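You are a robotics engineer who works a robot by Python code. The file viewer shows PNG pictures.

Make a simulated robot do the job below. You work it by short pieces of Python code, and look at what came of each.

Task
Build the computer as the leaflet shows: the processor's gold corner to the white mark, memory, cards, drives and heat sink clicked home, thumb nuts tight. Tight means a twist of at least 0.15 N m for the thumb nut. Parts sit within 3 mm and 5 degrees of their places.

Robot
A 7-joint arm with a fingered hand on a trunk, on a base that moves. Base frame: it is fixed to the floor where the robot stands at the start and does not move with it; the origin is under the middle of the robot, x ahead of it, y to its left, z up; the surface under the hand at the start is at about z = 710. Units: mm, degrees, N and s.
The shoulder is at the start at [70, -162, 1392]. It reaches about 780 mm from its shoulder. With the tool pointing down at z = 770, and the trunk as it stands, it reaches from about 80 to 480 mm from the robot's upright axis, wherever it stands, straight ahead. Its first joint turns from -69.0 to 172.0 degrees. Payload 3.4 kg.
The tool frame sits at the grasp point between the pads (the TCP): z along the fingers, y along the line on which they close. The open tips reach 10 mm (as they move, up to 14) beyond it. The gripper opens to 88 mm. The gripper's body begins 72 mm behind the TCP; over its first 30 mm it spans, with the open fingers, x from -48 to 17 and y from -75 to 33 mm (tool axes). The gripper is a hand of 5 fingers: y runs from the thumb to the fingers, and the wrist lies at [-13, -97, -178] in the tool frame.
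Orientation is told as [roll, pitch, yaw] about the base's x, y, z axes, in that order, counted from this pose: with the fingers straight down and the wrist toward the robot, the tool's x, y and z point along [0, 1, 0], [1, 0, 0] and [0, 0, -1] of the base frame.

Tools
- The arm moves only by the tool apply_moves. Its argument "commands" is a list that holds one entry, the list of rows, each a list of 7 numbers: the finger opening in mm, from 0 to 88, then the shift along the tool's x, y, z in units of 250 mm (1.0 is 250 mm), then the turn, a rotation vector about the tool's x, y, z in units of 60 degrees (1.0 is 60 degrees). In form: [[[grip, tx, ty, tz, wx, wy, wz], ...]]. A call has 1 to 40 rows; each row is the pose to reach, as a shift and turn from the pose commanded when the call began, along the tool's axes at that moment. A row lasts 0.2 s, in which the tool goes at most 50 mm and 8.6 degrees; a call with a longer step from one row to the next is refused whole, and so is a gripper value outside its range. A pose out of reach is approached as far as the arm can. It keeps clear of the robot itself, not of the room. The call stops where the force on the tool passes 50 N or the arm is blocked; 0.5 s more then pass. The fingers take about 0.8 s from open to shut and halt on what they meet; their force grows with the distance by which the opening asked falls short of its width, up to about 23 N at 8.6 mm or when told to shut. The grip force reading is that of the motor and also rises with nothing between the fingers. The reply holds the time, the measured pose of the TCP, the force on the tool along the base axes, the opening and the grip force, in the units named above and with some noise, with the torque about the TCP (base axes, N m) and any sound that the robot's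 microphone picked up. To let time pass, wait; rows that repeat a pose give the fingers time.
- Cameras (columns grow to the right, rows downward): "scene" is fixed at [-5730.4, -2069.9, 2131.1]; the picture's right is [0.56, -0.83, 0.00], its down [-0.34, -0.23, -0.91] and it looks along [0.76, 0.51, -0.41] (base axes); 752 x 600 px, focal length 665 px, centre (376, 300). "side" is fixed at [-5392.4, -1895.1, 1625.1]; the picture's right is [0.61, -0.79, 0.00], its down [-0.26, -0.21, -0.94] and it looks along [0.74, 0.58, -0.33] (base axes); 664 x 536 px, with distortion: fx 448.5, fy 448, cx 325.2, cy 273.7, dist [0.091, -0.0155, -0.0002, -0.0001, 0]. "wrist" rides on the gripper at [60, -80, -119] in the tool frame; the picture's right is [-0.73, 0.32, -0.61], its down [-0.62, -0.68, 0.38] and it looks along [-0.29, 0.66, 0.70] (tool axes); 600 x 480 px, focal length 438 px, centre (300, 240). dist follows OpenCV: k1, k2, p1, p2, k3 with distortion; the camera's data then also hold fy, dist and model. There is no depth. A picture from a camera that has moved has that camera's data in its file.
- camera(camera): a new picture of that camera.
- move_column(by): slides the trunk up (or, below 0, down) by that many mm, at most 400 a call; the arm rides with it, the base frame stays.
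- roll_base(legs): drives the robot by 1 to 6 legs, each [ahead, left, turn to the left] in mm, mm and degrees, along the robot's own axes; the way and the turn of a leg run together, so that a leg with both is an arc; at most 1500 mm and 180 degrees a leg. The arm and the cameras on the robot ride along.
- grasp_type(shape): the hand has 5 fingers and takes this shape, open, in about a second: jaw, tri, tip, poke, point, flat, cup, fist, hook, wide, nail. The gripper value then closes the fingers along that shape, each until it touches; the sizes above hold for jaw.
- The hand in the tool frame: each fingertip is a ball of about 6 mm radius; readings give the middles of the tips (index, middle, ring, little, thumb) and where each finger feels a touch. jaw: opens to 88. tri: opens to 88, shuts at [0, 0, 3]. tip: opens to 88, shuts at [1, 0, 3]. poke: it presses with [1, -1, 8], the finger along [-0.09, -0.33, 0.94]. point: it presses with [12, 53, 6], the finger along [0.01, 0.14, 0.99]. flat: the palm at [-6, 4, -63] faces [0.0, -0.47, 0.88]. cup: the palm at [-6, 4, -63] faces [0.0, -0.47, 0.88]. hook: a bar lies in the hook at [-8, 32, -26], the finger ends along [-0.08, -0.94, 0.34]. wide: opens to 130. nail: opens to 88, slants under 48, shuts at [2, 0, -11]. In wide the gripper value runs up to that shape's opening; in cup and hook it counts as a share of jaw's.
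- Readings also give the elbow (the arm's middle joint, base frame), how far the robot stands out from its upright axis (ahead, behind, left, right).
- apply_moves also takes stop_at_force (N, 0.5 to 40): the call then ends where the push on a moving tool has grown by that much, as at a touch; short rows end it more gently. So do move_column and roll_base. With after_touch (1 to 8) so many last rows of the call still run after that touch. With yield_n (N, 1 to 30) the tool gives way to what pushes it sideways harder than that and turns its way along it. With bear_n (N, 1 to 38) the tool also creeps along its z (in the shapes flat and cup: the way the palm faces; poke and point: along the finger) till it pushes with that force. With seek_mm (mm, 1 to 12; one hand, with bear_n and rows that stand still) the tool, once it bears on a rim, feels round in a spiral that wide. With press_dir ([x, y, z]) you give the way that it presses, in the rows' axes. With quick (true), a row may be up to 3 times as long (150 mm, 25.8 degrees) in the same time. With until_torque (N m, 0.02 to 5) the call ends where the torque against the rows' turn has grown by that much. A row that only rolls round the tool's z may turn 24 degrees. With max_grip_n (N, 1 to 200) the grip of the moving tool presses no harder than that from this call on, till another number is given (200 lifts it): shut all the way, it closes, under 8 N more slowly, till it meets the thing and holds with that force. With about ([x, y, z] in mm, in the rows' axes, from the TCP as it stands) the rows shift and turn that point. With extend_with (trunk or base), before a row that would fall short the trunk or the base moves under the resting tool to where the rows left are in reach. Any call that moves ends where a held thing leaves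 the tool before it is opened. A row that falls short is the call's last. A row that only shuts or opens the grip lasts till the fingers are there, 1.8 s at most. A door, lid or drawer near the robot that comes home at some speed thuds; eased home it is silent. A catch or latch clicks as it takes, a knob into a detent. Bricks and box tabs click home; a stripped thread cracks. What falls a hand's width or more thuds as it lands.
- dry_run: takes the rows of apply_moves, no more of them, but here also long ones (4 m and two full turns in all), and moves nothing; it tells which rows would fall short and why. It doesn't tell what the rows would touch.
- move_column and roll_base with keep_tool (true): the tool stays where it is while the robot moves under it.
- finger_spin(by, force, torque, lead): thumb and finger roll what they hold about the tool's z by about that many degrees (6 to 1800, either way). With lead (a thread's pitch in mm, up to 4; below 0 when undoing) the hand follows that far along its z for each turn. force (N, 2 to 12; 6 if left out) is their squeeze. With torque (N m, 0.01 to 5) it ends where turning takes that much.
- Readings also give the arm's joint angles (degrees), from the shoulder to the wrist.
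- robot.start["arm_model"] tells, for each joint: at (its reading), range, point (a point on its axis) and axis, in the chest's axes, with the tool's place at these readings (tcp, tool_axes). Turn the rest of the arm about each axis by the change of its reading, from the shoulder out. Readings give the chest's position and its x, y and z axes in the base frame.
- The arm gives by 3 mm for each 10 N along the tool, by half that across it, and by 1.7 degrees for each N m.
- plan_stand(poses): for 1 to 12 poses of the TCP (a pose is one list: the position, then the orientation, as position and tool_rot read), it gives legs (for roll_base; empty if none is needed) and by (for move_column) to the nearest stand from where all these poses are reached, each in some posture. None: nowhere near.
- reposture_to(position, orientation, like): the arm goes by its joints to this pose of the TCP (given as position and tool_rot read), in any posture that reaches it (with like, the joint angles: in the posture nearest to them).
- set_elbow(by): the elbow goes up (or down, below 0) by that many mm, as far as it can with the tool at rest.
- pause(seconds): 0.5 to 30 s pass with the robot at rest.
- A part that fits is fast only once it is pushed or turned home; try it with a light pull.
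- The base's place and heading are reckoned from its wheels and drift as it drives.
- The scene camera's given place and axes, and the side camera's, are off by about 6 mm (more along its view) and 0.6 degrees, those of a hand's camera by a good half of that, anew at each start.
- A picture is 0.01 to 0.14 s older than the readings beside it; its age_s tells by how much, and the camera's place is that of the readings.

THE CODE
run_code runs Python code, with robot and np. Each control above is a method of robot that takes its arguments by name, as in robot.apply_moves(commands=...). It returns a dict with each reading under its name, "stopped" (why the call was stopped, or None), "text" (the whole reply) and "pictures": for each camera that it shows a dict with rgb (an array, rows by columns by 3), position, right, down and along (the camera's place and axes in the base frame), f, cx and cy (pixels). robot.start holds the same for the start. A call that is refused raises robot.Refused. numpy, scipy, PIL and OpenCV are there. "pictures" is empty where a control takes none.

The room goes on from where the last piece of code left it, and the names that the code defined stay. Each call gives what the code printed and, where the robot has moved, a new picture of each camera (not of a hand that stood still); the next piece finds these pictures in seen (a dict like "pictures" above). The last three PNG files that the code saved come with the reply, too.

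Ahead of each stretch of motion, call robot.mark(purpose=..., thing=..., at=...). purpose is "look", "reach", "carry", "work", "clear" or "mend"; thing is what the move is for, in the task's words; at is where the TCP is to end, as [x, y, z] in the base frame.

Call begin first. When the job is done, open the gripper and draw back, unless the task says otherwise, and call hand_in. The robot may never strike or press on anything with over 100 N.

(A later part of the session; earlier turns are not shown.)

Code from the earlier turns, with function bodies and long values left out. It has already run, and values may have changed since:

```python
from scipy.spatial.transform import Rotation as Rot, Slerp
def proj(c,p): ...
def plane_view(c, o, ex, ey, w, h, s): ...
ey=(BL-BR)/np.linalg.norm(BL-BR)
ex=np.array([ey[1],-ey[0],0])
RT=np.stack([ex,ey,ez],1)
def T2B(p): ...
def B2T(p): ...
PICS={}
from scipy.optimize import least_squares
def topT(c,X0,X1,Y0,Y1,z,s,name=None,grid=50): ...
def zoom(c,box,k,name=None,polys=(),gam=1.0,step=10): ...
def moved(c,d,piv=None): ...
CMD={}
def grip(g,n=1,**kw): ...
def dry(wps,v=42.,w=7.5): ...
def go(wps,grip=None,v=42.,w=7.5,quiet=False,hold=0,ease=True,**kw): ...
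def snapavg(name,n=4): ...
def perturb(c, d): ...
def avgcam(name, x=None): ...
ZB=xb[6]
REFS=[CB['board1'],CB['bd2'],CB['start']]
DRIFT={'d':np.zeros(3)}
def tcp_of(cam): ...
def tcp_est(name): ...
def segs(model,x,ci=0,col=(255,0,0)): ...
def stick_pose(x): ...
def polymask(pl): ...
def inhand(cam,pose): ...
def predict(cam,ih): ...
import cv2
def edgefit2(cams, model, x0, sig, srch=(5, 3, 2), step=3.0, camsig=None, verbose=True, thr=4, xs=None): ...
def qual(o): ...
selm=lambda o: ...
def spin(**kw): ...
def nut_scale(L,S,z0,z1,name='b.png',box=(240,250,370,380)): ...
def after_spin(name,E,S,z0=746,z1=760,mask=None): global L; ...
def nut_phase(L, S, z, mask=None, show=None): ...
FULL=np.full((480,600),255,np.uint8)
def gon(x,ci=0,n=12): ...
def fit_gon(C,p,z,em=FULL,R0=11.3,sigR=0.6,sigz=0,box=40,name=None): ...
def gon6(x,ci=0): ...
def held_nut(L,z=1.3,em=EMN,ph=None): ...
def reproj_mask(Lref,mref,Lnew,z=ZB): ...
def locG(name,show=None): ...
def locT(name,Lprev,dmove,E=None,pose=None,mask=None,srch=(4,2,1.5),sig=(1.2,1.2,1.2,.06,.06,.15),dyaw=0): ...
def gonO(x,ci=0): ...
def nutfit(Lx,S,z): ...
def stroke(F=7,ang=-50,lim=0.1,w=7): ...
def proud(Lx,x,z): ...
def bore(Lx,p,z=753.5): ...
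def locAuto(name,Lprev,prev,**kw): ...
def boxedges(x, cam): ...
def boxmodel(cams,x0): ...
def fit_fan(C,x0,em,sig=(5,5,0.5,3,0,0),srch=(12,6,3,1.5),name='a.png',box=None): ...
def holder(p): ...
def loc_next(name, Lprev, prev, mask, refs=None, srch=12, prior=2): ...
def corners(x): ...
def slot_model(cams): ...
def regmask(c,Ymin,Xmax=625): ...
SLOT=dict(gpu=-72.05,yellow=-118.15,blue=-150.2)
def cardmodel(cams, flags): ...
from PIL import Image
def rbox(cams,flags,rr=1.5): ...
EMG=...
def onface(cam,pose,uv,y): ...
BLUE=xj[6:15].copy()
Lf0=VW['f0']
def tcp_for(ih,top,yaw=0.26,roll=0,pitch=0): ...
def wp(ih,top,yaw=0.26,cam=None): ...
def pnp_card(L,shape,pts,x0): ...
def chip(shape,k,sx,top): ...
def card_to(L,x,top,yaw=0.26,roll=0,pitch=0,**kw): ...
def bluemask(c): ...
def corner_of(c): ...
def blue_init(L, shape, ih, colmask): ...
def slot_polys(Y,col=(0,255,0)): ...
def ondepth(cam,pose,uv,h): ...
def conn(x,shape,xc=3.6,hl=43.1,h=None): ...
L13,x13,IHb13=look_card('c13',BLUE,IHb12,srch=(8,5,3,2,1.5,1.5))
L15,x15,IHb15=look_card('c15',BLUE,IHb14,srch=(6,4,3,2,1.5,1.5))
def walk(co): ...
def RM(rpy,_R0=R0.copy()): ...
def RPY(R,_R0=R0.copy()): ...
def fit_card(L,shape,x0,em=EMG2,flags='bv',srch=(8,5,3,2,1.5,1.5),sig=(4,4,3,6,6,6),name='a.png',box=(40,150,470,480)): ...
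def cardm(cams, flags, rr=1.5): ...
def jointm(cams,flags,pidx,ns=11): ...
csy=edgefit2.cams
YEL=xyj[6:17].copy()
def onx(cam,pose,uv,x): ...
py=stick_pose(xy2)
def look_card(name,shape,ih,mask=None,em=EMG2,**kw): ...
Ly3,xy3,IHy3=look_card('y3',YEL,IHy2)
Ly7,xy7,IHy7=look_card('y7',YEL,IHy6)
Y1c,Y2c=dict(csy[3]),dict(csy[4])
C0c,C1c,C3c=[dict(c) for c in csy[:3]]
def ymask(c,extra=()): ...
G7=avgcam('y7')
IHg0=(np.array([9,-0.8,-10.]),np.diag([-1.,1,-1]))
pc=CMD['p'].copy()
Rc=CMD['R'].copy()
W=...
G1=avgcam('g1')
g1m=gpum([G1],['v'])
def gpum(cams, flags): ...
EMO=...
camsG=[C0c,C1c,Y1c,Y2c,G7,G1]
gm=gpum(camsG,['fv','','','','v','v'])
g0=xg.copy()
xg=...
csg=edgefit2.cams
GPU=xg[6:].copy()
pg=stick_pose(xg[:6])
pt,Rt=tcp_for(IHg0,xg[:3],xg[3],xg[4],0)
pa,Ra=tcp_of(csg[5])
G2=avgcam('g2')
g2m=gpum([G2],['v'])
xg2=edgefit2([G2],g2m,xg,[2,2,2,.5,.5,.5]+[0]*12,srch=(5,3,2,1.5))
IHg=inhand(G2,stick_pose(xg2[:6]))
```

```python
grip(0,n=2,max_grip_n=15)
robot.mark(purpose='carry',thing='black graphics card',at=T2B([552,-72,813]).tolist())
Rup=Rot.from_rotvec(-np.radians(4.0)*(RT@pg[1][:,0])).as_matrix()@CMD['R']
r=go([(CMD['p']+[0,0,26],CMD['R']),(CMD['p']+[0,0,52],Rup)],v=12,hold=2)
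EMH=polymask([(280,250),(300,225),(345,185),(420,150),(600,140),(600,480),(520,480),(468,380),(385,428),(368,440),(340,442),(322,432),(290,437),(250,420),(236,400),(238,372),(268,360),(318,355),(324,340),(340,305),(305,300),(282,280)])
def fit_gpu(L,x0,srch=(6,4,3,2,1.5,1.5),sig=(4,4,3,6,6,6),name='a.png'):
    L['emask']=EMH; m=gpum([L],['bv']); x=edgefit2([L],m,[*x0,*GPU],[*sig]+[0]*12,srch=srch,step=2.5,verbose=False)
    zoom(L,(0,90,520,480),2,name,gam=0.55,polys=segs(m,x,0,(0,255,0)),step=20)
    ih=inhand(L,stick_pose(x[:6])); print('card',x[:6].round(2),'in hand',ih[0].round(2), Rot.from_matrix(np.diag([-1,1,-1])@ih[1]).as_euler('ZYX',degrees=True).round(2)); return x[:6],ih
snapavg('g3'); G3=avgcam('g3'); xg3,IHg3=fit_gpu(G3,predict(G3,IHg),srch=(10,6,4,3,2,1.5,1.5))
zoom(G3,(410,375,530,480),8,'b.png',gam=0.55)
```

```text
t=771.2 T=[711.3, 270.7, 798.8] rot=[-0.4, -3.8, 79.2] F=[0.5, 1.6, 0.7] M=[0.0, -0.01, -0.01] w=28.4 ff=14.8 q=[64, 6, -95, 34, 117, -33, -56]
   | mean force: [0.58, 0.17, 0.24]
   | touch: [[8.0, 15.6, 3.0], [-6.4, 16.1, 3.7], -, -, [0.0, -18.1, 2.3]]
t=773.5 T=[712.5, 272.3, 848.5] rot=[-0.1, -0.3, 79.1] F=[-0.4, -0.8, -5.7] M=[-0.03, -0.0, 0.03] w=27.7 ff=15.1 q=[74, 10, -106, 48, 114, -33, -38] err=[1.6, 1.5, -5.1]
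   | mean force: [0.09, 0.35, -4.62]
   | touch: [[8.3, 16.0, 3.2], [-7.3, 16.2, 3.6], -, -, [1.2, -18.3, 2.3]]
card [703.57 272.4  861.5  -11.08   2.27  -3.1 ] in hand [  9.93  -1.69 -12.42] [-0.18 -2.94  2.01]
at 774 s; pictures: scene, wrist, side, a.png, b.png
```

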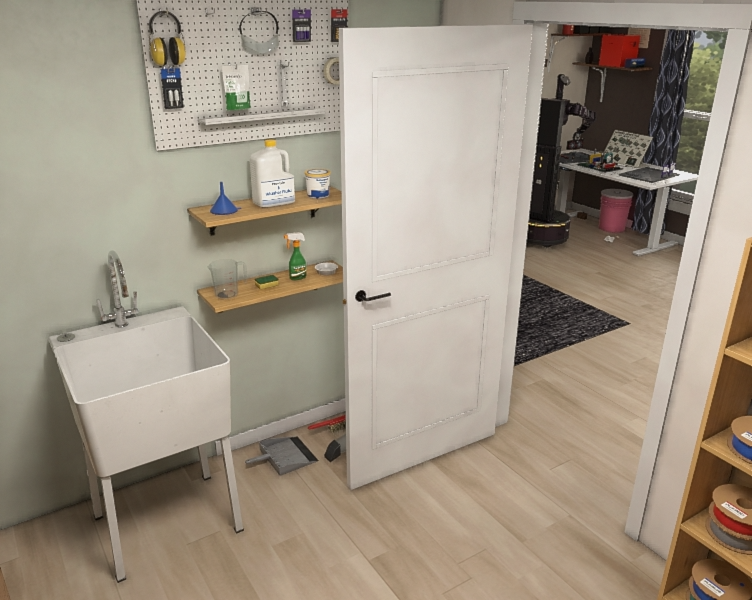

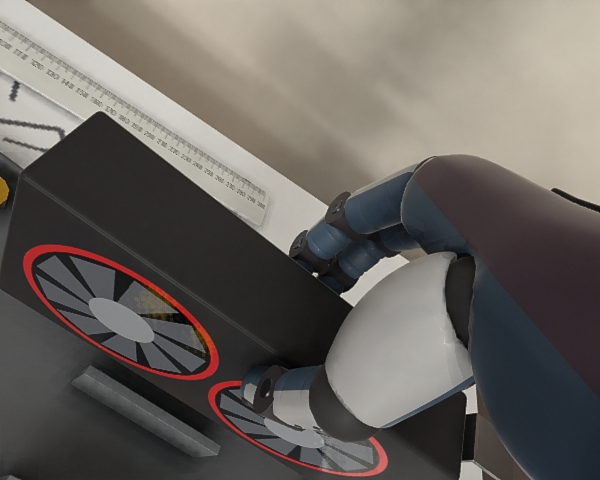

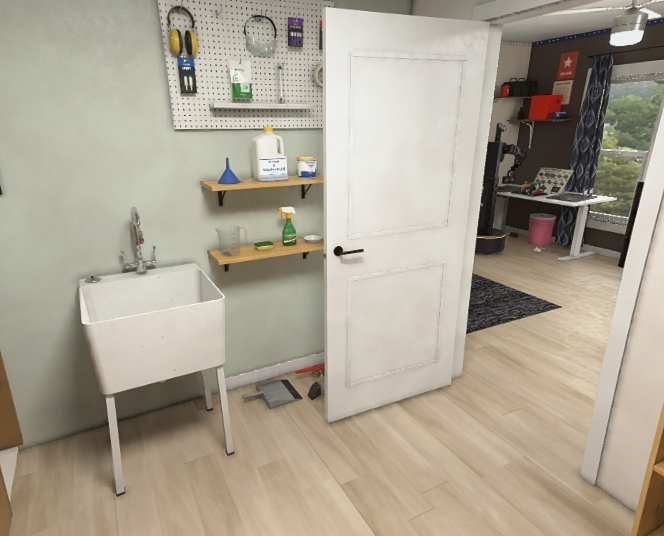

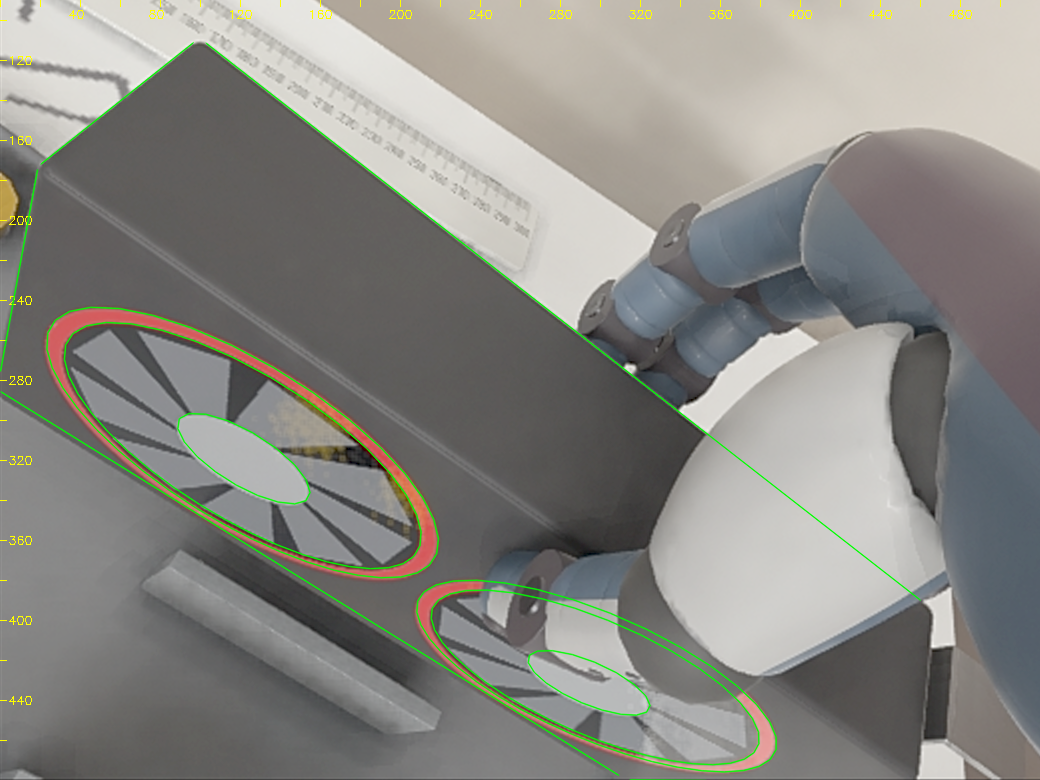

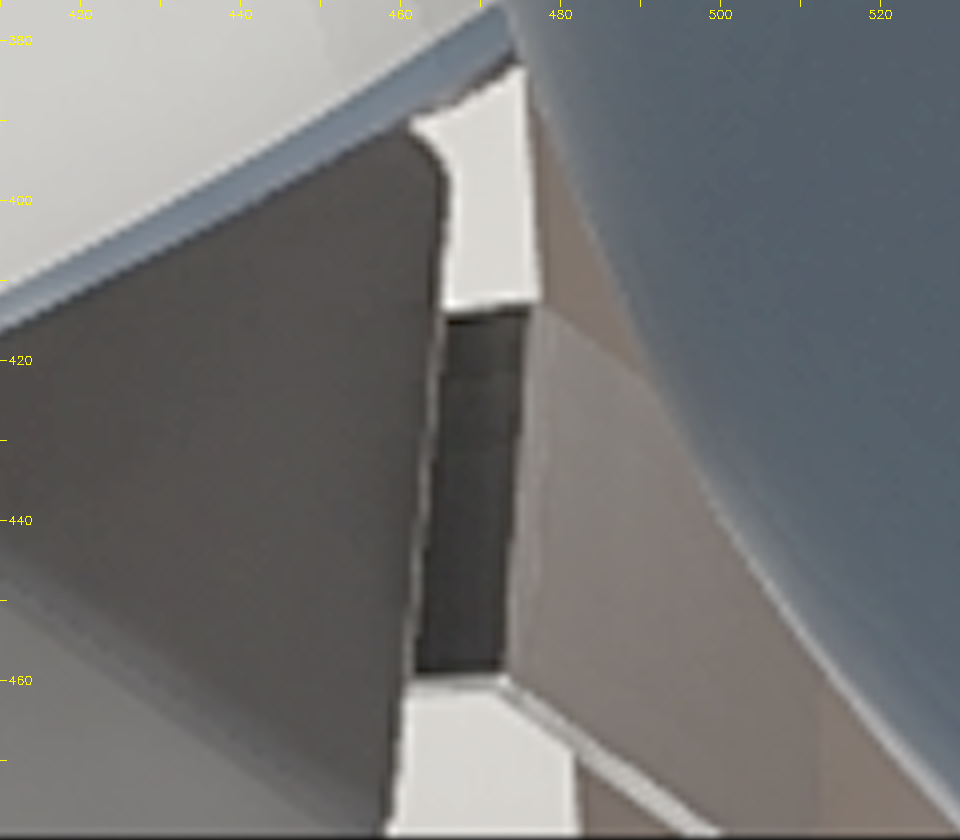

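```python
def rbox(cams,flags,rr=1.5):
    def m(x,ci=0):
        o,R=stick_pose(x[:6]); r=rr; a,b,h=x[6]/2-r,x[7]/2-r,x[8]-r; f=flags[ci]; cp=R.T@(B2T(cams[ci]['position'])-o); cen=np.array([0,0,-x[8]/2])
        E=[([-a,b,-r],[a-3,b,-r]),([-a,-b,-h],[-a+(20 if 'b' not in f else 2*a-2),-b,-h])]
        if cp[0]>-a: E+=[([-a,-b,-r],[-a,b,-r]),([-a,-b,-r],[-a,-b,-h])]
        else: E+=[([-a,b,-r],[-a,b,-h]),([-a,-b,-h],[-a,b,-h])]
        if 'f' in f: E+=[([a-22,-b,-h],[a-1,-b,-h])]
        if 'v' in f: E+=[([a,-b,-r-2],[a,-b,-h+1])]
        if 'e' in f: E+=[([a,-b,-r],[a,-10.5,-r]),([a,9,-r],[a,b,-r])]
        out=[]
        for A,B in E:
            A=np.array(A,float);B=np.array(B,float); n=np.cross(B-A,A-cp); n/=np.linalg.norm(n)
            if n@((A+B)/2-cen)<0: n=-n
            out.append((A+n*r,B+n*r))
        return (o+np.array(out)@R.T)@RT.T
    return m
EMH=EMH|(255-polymask([(455,392),(472,388),(472,479),(455,479)])); G3['emask']=EMH; G2['emask']=G2['emask']|(255-polymask([(450,396),(468,392),(468,479),(450,479)]))
camsG=[C0c,C1c,Y1c,Y2c,G7,G1,G2,G3]; gm_=gpum(camsG,['fv','e','','','ve','ve','ve','bve'])
jg=lambda x,ci=0: gm_(np.r_[x[:6] if ci<7 else x[18:24],x[6:18]],ci)
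g0=np.r_[xg,xg3]; g0[7]=33.9; g0[14]=g0[16]=0.4
xgj=edgefit2(camsG,jg,g0,[3,3,3,1,3,1,3,0.4,3,3,3,3,2,.3,.3,1,.3,.5,3,3,3,3,3,3],srch=(3,2,1.5),step=3,camsig=[.4,.4,.4,.06,.06,.06]); csg=edgefit2.cams
GPU=xgj[6:18].copy(); xg3=xgj[18:]; G3c=csg[7]; p3g=stick_pose(xg3); IHg3=inhand(G3c,p3g)
print([onx(G3c,p3g,uv,GPU[0]/2).round(2) for uv in [(473,459.3),(476,413),(461,459.3),(466,414)]])
print('yellow',[onx(csy[4],py,uv,66.7).round(2) for uv in [(466,434.5),(467.5,388)]])
```

```text
edgefit2 [704.37, 271.65, 812.8, -10.77, 4.01, -0.09, 167.95, 33.5, 87.45, -39.33, 39.36, 43.69, 35.49, 1.6, 0.54, 12.65, 0.54, 1.82, 703.89, 272.58, 861.45, -11.04, 1.48, -3.05] n 3563 med 0.06 in 0.99
[[-0.12 -0.17  0.23  0.03  0.01 -0.02]
 [-0.13 -0.01  0.16  0.03 -0.01  0.01]
 [-0.16 -0.17  0.56 -0.    0.01  0.01]
 [ 0.27 -0.39 -0.72 -0.06 -0.02 -0.02]
 [ 0.    0.1  -0.06  0.    0.01  0.01]
 [ 0.26  0.61  0.1   0.03  0.    0.01]
 [-0.13  0.03 -0.25 -0.03 -0.01  0.01]
 [-0.01 -0.    0.    0.    0.    0.  ]]
[array([83.98, -8.87,  4.28]), array([83.98,  8.46,  4.07]), array([83.98, -8.65, -0.84]), array([83.98,  8.62, -0.46])]
yellow [array([66.7 , -9.06, 18.16]), array([66.7 ,  8.19, 18.07])]
at 774 s; pictures: none, as the robot has not moved
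```

```python
GS=SLOT['gpu']; XCG=20.9
W=[wp(IHg3,[600,150,866],-7,G3c),wp(IHg3,[529,10,866],0,G3c),wp(IHg3,[529,-62,864],0,G3c),wp(IHg3,[539.5,GS-1.8,847],0,G3c)]
dry(W); r=go(W,v=28,hold=2)
MKG=cv2.bitwise_and(EMG,polymask([(0,170),(85,98),(115,98),(470,385),(530,400),(530,480),(285,480),(0,300)]))
def look_gpu(name,ih,**kw):
    snapavg(name); c=PICS[name]; L=moved(avgcam(name),DRIFT['d'],T2B([540,-200,0]))
    x,ih=fit_gpu(L,predict(L,ih),**kw); return L,x,ih
Lg4,xg4,IHg4=look_gpu('g4',IHg3,srch=(10,6,4,3,2,1.5,1.5)); print(conn(xg4,GPU,xc=XCG).round(2))
by=cardm([Lg4],['bv']); zoom(Lg4,(0,0,600,480),2,'b.png',gam=0.6,step=20,polys=slot_polys(GS)+segs(by,np.r_[xy7,YEL],0))
```

```text
every row is in reach

t=778.1 T=[552.1, -72.4, 831.9] rot=[2.7, 1.5, 90.4] F=[1.6, 0.1, -3.5] M=[0.03, -0.02, -0.02] w=27.0 ff=15.0 q=[74, 74, -118, 107, 113, -27, -65] err=[3.6, 0.2, -2.2]
   | mean force: [-0.03, -0.31, -5.03]
   | touch: [[7.2, 16.0, 3.8], [-7.3, 16.4, 2.8], -, -, [0.6, -17.6, 2.1]]
card [542.36 -71.23 844.07   0.8   -1.46  -4.75] in hand [ 10.28  -0.91 -11.  ] [ 0.27 -7.42 -0.01]
[[528.41 -73.94 744.36]
 [571.36 -73.34 747.92]
 [614.3  -72.74 751.49]]
at 778 s; pictures: scene, wrist, side, a.png, b.png
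```

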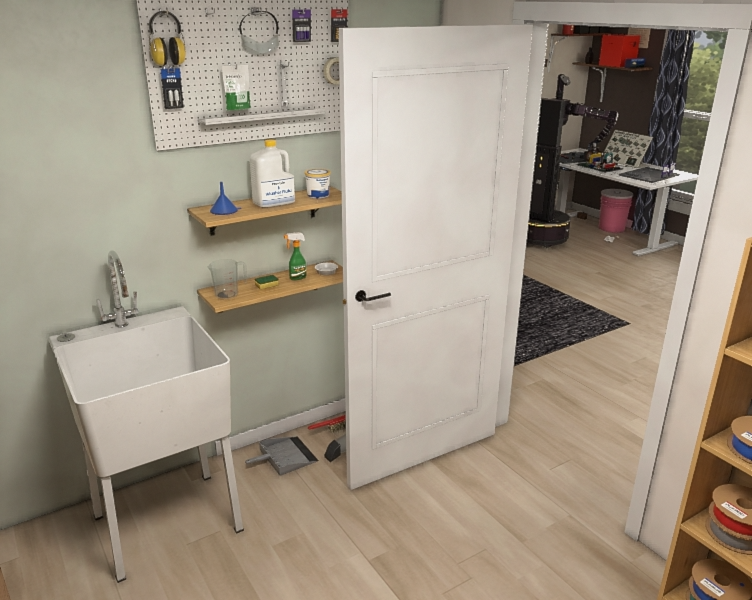

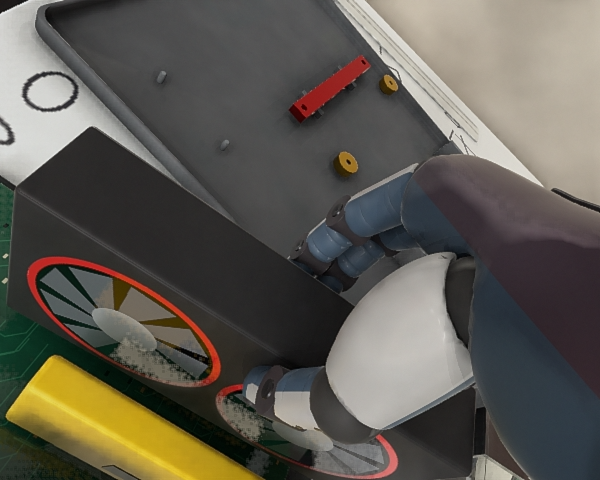

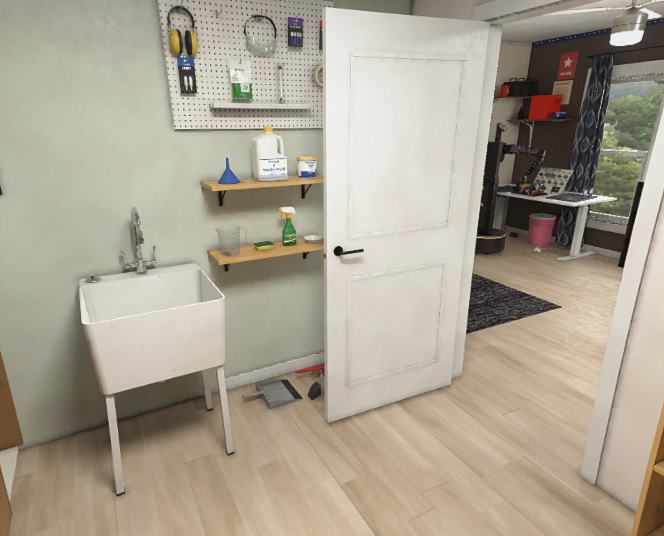

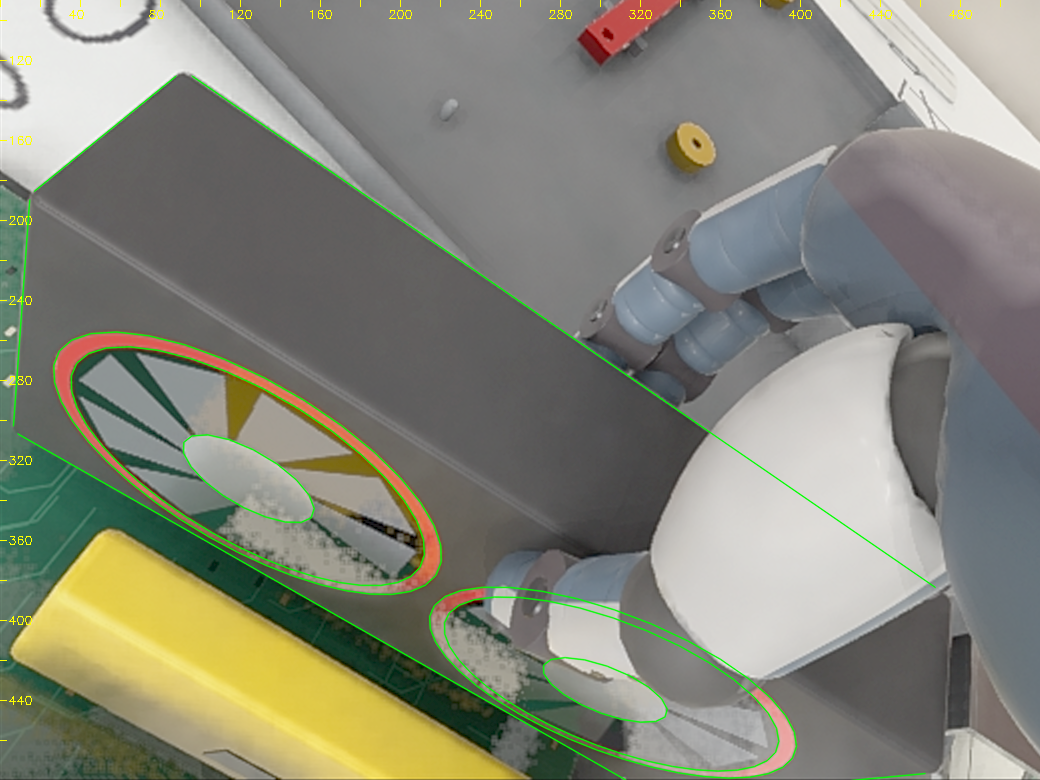

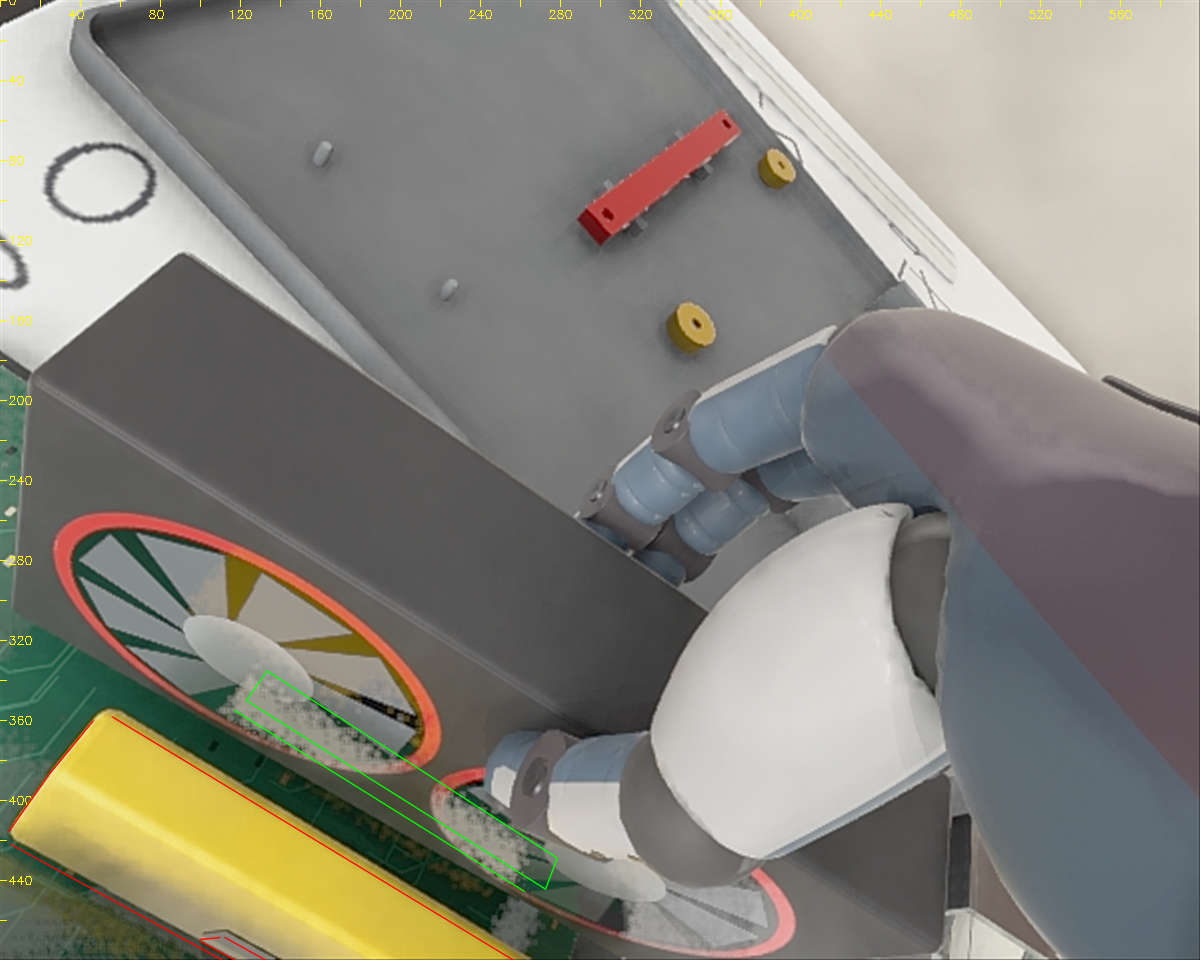

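```python
print([ (B2T(r_['position']).round(0).tolist()) for r_ in REFS])
```

```text
[[414.0, -379.0, 1088.0], [386.0, -281.0, 957.0], [406.0, -323.0, 1124.0], [482.0, -366.0, 954.0], [478.0, -324.0, 888.0]]
at 778 s; pictures: none, as the robot has not moved
```

```python
for nm,Lx in [('y3',Ly3),('y7',Ly7)]:
    Lx['emask']=FULL&polymask([(60,290),(330,460),(330,300)]); mb_=cardm([Lx],['b']); edgefit2([Lx],mb_,[*x15,*BLUE],[1,2,1,0.5,2,0.5]+[0]*9,srch=(4,3,2,1.5),step=2)
C_=moved(avgcam('g4'),DRIFT['d'],T2B([540,-200,0]))
a=topT(C_,400,640,-130,-30,ZB,4,None,grid=0); b=topT(Lf0,400,640,-130,-30,ZB,4,None,grid=0); c=topT(L13,400,640,-130,-30,ZB,4,None,grid=0)
Image.fromarray((255*(np.hstack([a,b,c])/255.)**0.6).astype(np.uint8)).save('a.png')
a=topT(C_,300,640,-40,420,710,1.5,None); b=topT(Ly7,300,640,-40,420,710,1.5,None)
Image.fromarray(np.hstack([a,b])).save('b.png')
```

```text
edgefit2 [559.85, -149.09, 790.33, 0.05, -0.69, -0.31, 133.39, 10.05, 51.46, -16.78, 30.9, 18.06, 19.76, 18.12, 0.34] n 355 med 0.49 in 0.96
edgefit2 [560.05, -149.4, 790.77, -0.12, -0.78, -0.26, 133.39, 10.05, 51.46, -16.78, 30.9, 18.06, 19.76, 18.12, 0.34] n 443 med 0.25 in 0.96
at 778 s; pictures: a.png, b.png
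```

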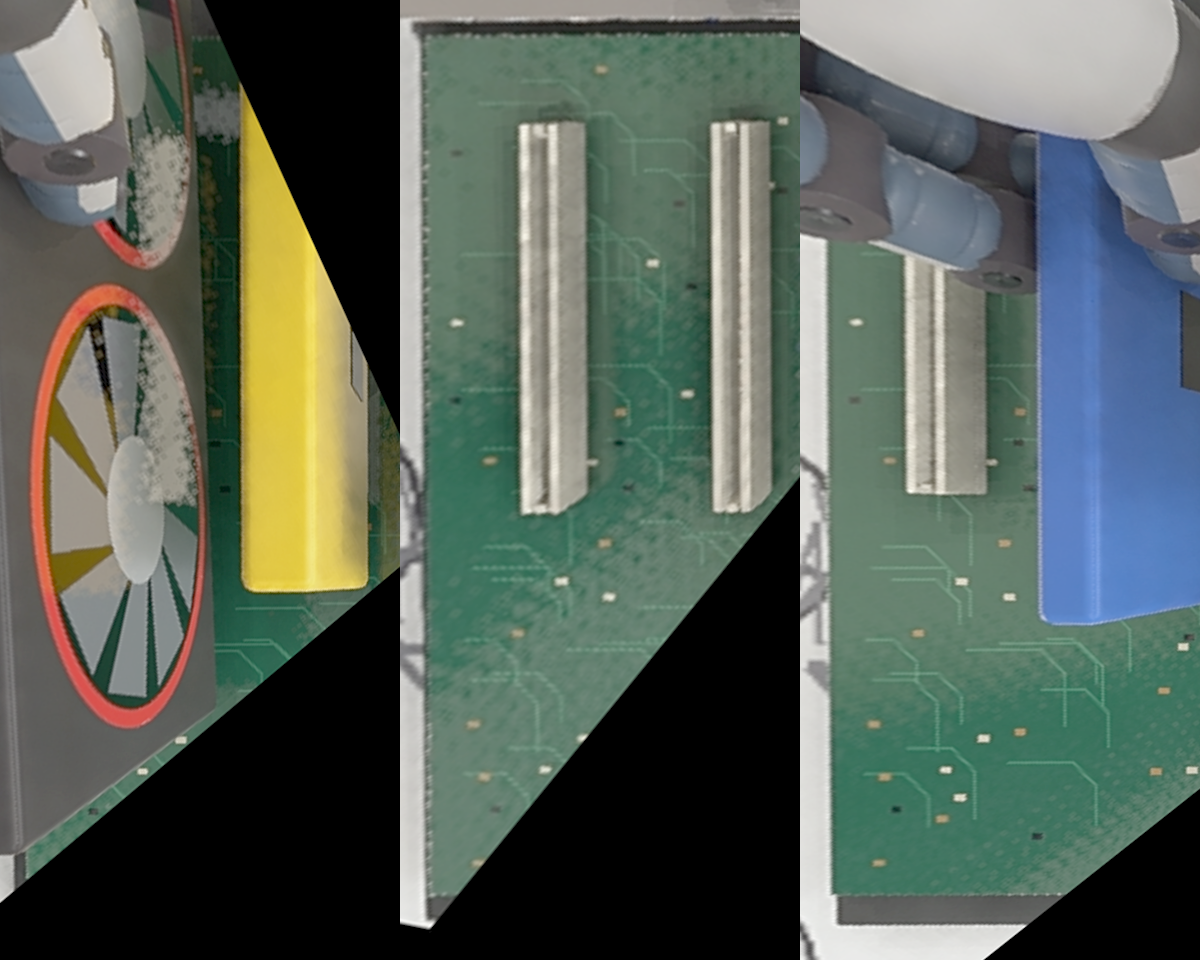

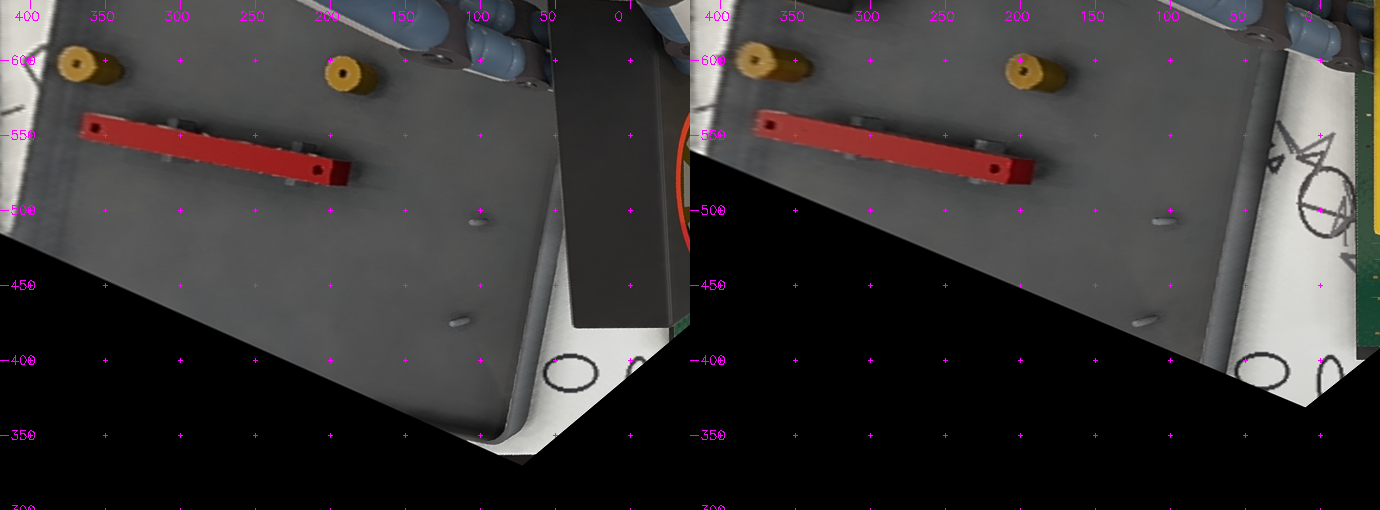

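```python
COMP=[(Lf0,220.5,412),(Lf0,218.5,442.5),(L13,228.5,488),(L13,183,738),(L13,145,770),(L13,96,809.5),(Lf0,201.5,70),(Lf0,252.5,263),(Lf0,287,394),(Lf0,204.5,543),(L13,209,597),(L13,220,732),(L13,160,797.5),(L13,141.5,819),(Lf0,279,204),(Lf0,291,286),(L13,236.5,836),(L13,79,863),(L13,85,777),(L13,74,724)]
def loc_comp(name,mask,prior=1.0,srch=2.5,show_=False):
    c0=moved(avgcam(name),DRIFT['d'],T2B([540,-200,0])); c0=perturb(c0,[0,0,0,0,0,-0.28]); Pw=[];uv=[]; sc=6; w=2.4
    for rf,px,py_ in COMP:
        X,Y=640-py_/4,-30-px/4; P=T2B([X,Y,ZB]); q=proj(c0,P)
        if not(3<q[0]<596 and 3<q[1]<476) or mask[int(q[1]),int(q[0])]==0: continue
        f=lambda c,h:(255*(plane_view(c,T2B([X+h,Y+h,ZB]),-ey,-ex,2*h,2*h,sc)/255.)**0.6).astype(np.float32)
        t=f(rf,w); S=f(c0,w+srch); rr=cv2.matchTemplate(S,t,cv2.TM_CCOEFF_NORMED); _,mx,_,(i,j)=cv2.minMaxLoc(rr)
        if mx<0.6 or i in(0,rr.shape[1]-1) or j in(0,rr.shape[0]-1): continue
        di=0.5*(rr[j,i-1]-rr[j,i+1])/(rr[j,i-1]-2*mx+rr[j,i+1]); dj=0.5*(rr[j-1,i]-rr[j+1,i])/(rr[j-1,i]-2*mx+rr[j+1,i])
        d=np.array([srch-(j+dj)/sc,srch-(i+di)/sc]); Pw.append(P); uv.append(proj(c0,T2B([X+d[0],Y+d[1],ZB])))
        if show_: print(round(X),round(Y),d.round(2),round(mx,2))
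    Pw=np.array(Pw);uv=np.array(uv)
    o=least_squares(lambda x:np.r_[(proj(perturb(c0,x),Pw)-uv).ravel()/0.35,x/np.array([prior,prior,0.5,.07,.07,.1])],np.zeros(6),loss='soft_l1')
    L=perturb(c0,o.x); pa,Ra=tcp_of(L); d=B2T(pa)-B2T(tcp_est(name)[0]); print('n',len(Pw),'res',(np.median(np.abs(o.fun[:-6]))*0.35).round(2),o.x.round(2),'TCP',B2T(pa).round(2),'drift',d.round(1)); PICS[name]['loc']=L; return L
def gmask(L,x):
    o,R=stick_pose(x[:6]); a,b,h=GPU[0]/2,GPU[1]/2,GPU[2]; P=np.array([[sx*a,sy*b,z] for sx in(-1,1) for sy in(-1,1) for z in(0,-h)])
    im=np.zeros((480,600),np.uint8); cv2.fillConvexPoly(im,cv2.convexHull(proj(L,(o+P@R.T)@RT.T).astype(np.int32)),255)
    return (255-cv2.dilate(im,np.ones((5,5),np.uint8)))&ymask(L)
def look_gpu(name,ih,snap=True,show_=False,**kw):
    if snap: snapavg(name)
    L=avgcam(name); x,ih=fit_gpu(L,predict(L,ih),**kw); L2=loc_comp(name,gmask(L,x),show_=show_); x=predict(L2,ih); print('card on map',x.round(2)); print(conn(x,GPU,xc=XCG).round(2)); return L2,x,ih
Lg4,xg4,IHg4=look_gpu('g4',IHg4,snap=False,show_=True,srch=(2,1.5))
Lg4['emask']=FULL; by=cardm([Lg4],['']); edgefit2([Lg4],by,[*xy7,*YEL],[1,2,0.5,0.3,0.01,0.2]+[0]*11,srch=(4,3,2,1.5),step=2)
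```

```text
card [542.5  -72.86 844.06   0.8   -1.47  -4.75] in hand [ 10.27  -0.9  -10.98] [ 0.27 -7.43 -0.01]
537 -85 [0.1  0.79] 0.87
529 -85 [0.09 0.88] 0.75
518 -87 [0.19 1.16] 0.78
448 -66 [0.08 1.16] 0.83
438 -54 [0.2  1.38] 0.61
n 5 res 0.2 [-0.02 -0.94 -0.11 -0.02 -0.01  0.13] TCP [552.32 -71.67 832.47] drift [ 0.1  0.5 -0.1]
card on map [542.57 -72.33 843.94   0.66  -1.49  -4.76]
[[528.63 -75.03 744.22]
 [571.58 -74.54 747.79]
 [614.53 -74.05 751.37]]
edgefit2 [559.91, -118.27, 813.18, 0.06, -0.14, -0.07, 133.43, 11.91, 73.62, -16.82, 30.89, 17.82, 42.22, 17.71, 0.3, 0.98, 1.69] n 182 med 0.01 in 1.0
at 778 s; pictures: a.png
```

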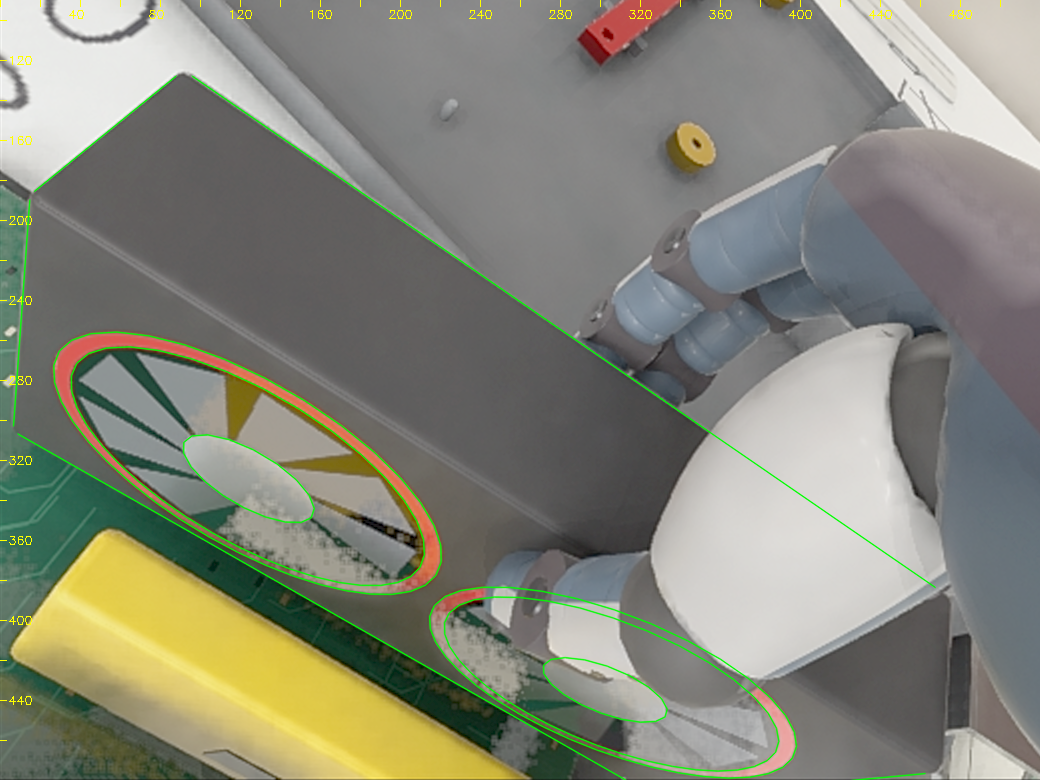

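```python
def top_for(cx,cy,cz,yaw,roll,pitch,shape=GPU,xc=XCG):
    R=stick_pose([0,0,0,yaw,roll,pitch])[1]; return np.array([cx,cy,cz])-R@[xc,0,-(shape[2]+10.8)]
tp=top_for(561.0,GS-0.35,741,0.0,0,1.6); print(tp)
r=card_to(Lg4,xg4,tp,yaw=0.0,roll=0,pitch=1.6,v=5,w=2.5,hold=1)
Lg5,xg5,IHg5=look_gpu('g5',IHg4,show_=True)
```

```text
[542.85147186 -72.4        839.79605297]
t=779.2 T=[549.0, -72.7, 826.2] rot=[8.8, -0.2, 90.0] F=[0.8, 0.1, -4.8] M=[0.02, -0.05, 0.03] w=26.9 ff=14.8 q=[70, 72, -114, 102, 124, -33, -72] err=[1.5, -0.2, -2.8]
   | touch: [[7.2, 15.7, 3.0], [-6.9, 16.0, 2.5], -, -, [-0.5, -19.1, 1.5]]
card [540.25 -73.44 839.97   0.44   0.14  -0.15] in hand [ 10.54  -0.88 -10.64] [ 0.53 -8.94 -0.14]
537 -85 [-0.9  -0.55] 0.92
529 -85 [-0.88 -0.48] 0.73
518 -87 [-0.73 -0.12] 0.73
491 -82 [-0.91 -0.52] 0.97
457 -85 [-0.88 -0.55] 0.95
424 -50 [-0.88 -0.47] 0.6
n 6 res 0.12 [ 0.8   0.44 -0.    0.01 -0.01 -0.02] TCP [550.15 -70.67 827.87] drift [1.1 1.9 0. ]
card on map [541.35 -71.53 839.99   0.14   0.14  -0.16]
[[519.43 -71.34 741.68]
 [562.53 -71.24 741.8 ]
 [605.63 -71.14 741.92]]
at 779 s; pictures: scene, wrist, side, a.png
```

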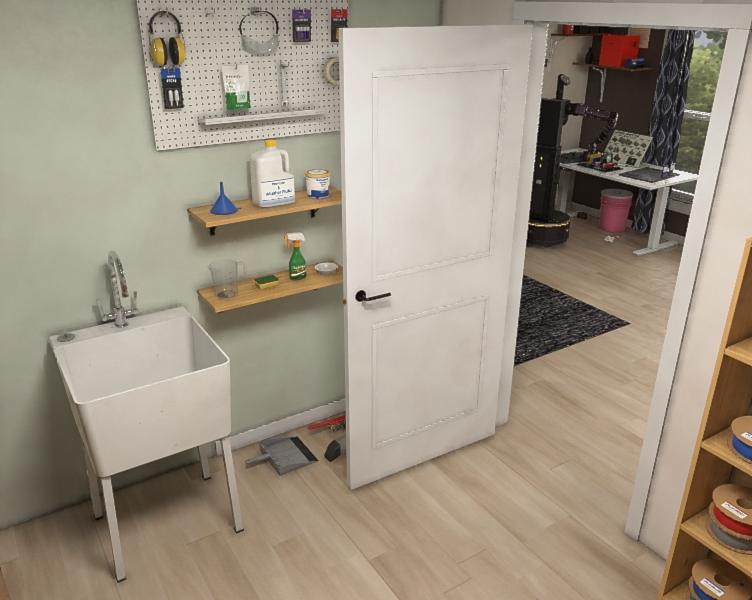

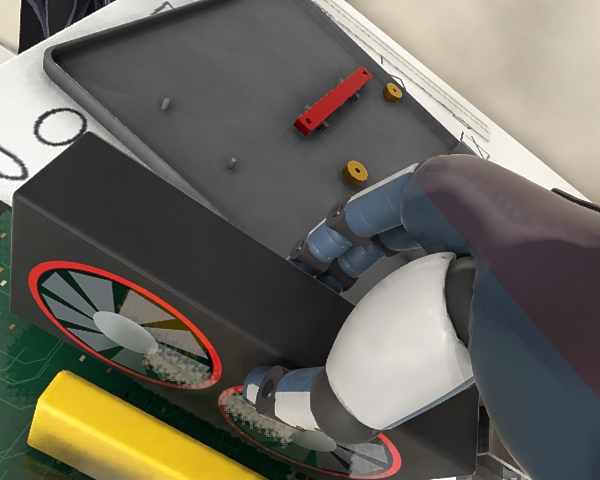

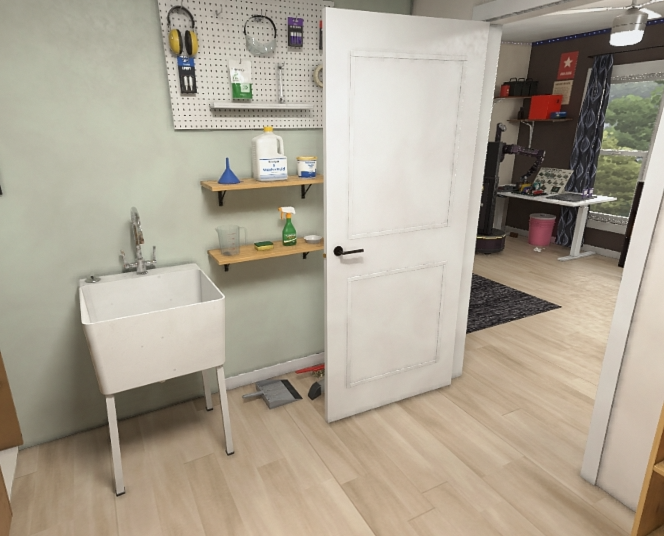

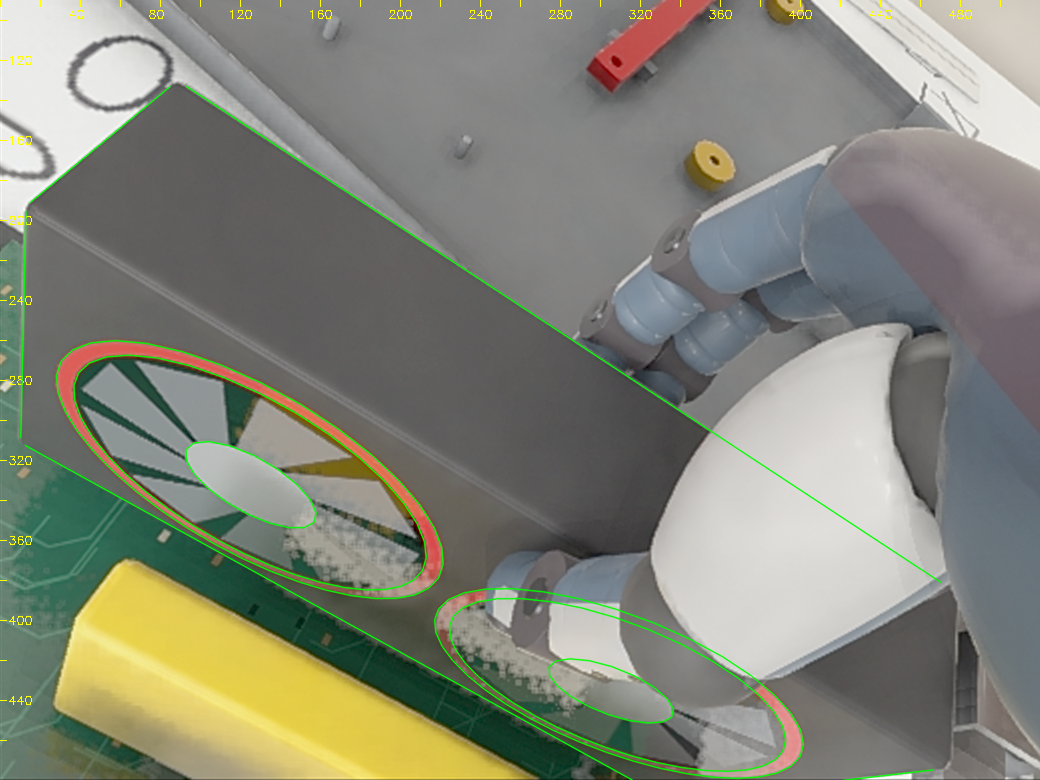

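```python
robot.mark(purpose='work',thing='black graphics card',at=T2B([552,-72,815]).tolist())
def pose_cmd(L,x,top,yaw=0,roll=0,pitch=0):
    (o,R),(o2,R2)=stick_pose(x[:6]),stick_pose([*top,yaw,roll,pitch]); pa,Ra=tcp_of(L); D=R2@R.T
    return (CMD['p']+T2B(o2+D@(B2T(pa)-o))-pa,RT@D@RT.T@CMD['R'])
W=[pose_cmd(Lg5,xg5,top_for(562.55,GS-0.3,738.3,0.05,0,0.85),0.05,0,0.85),pose_cmd(Lg5,xg5,top_for(562.55,GS-0.3,732.8,0.05,0,0.85),0.05,0,0.85)]
r=go(W,v=5.5,w=2.5,ease=False,hold=1)
Lg6,xg6,IHg6=look_gpu('g6',IHg5)
```

```text
t=780.1 T=[550.8, -73.5, 818.2] rot=[10.2, 0.1, 90.1] F=[0.4, 0.1, -3.7] M=[0.04, -0.06, 0.01] w=26.3 ff=15.1 q=[68, 70, -113, 99, 127, -34, -74] err=[1.8, -0.1, -2.0]
   | touch: [[6.0, 16.0, 3.8], [-8.4, 16.2, 3.2], -, -, [-0.2, -17.5, 2.5]]
card [542.69 -74.26 830.8    0.15  -0.13   0.58] in hand [ 10.51  -1.   -10.5 ] [ 0.14 -9.61  0.  ]
n 3 res 0.08 [ 0.53  0.29 -0.02  0.   -0.01 -0.01] TCP [551.99 -71.56 818.61] drift [ 0.8  1.7 -0. ]
card on map [543.5  -72.48 830.8   -0.13  -0.13   0.57]
[[520.32 -72.65 732.77]
 [563.42 -72.75 732.34]
 [606.52 -72.85 731.92]]
at 780 s; pictures: scene, wrist, side, a.png
```

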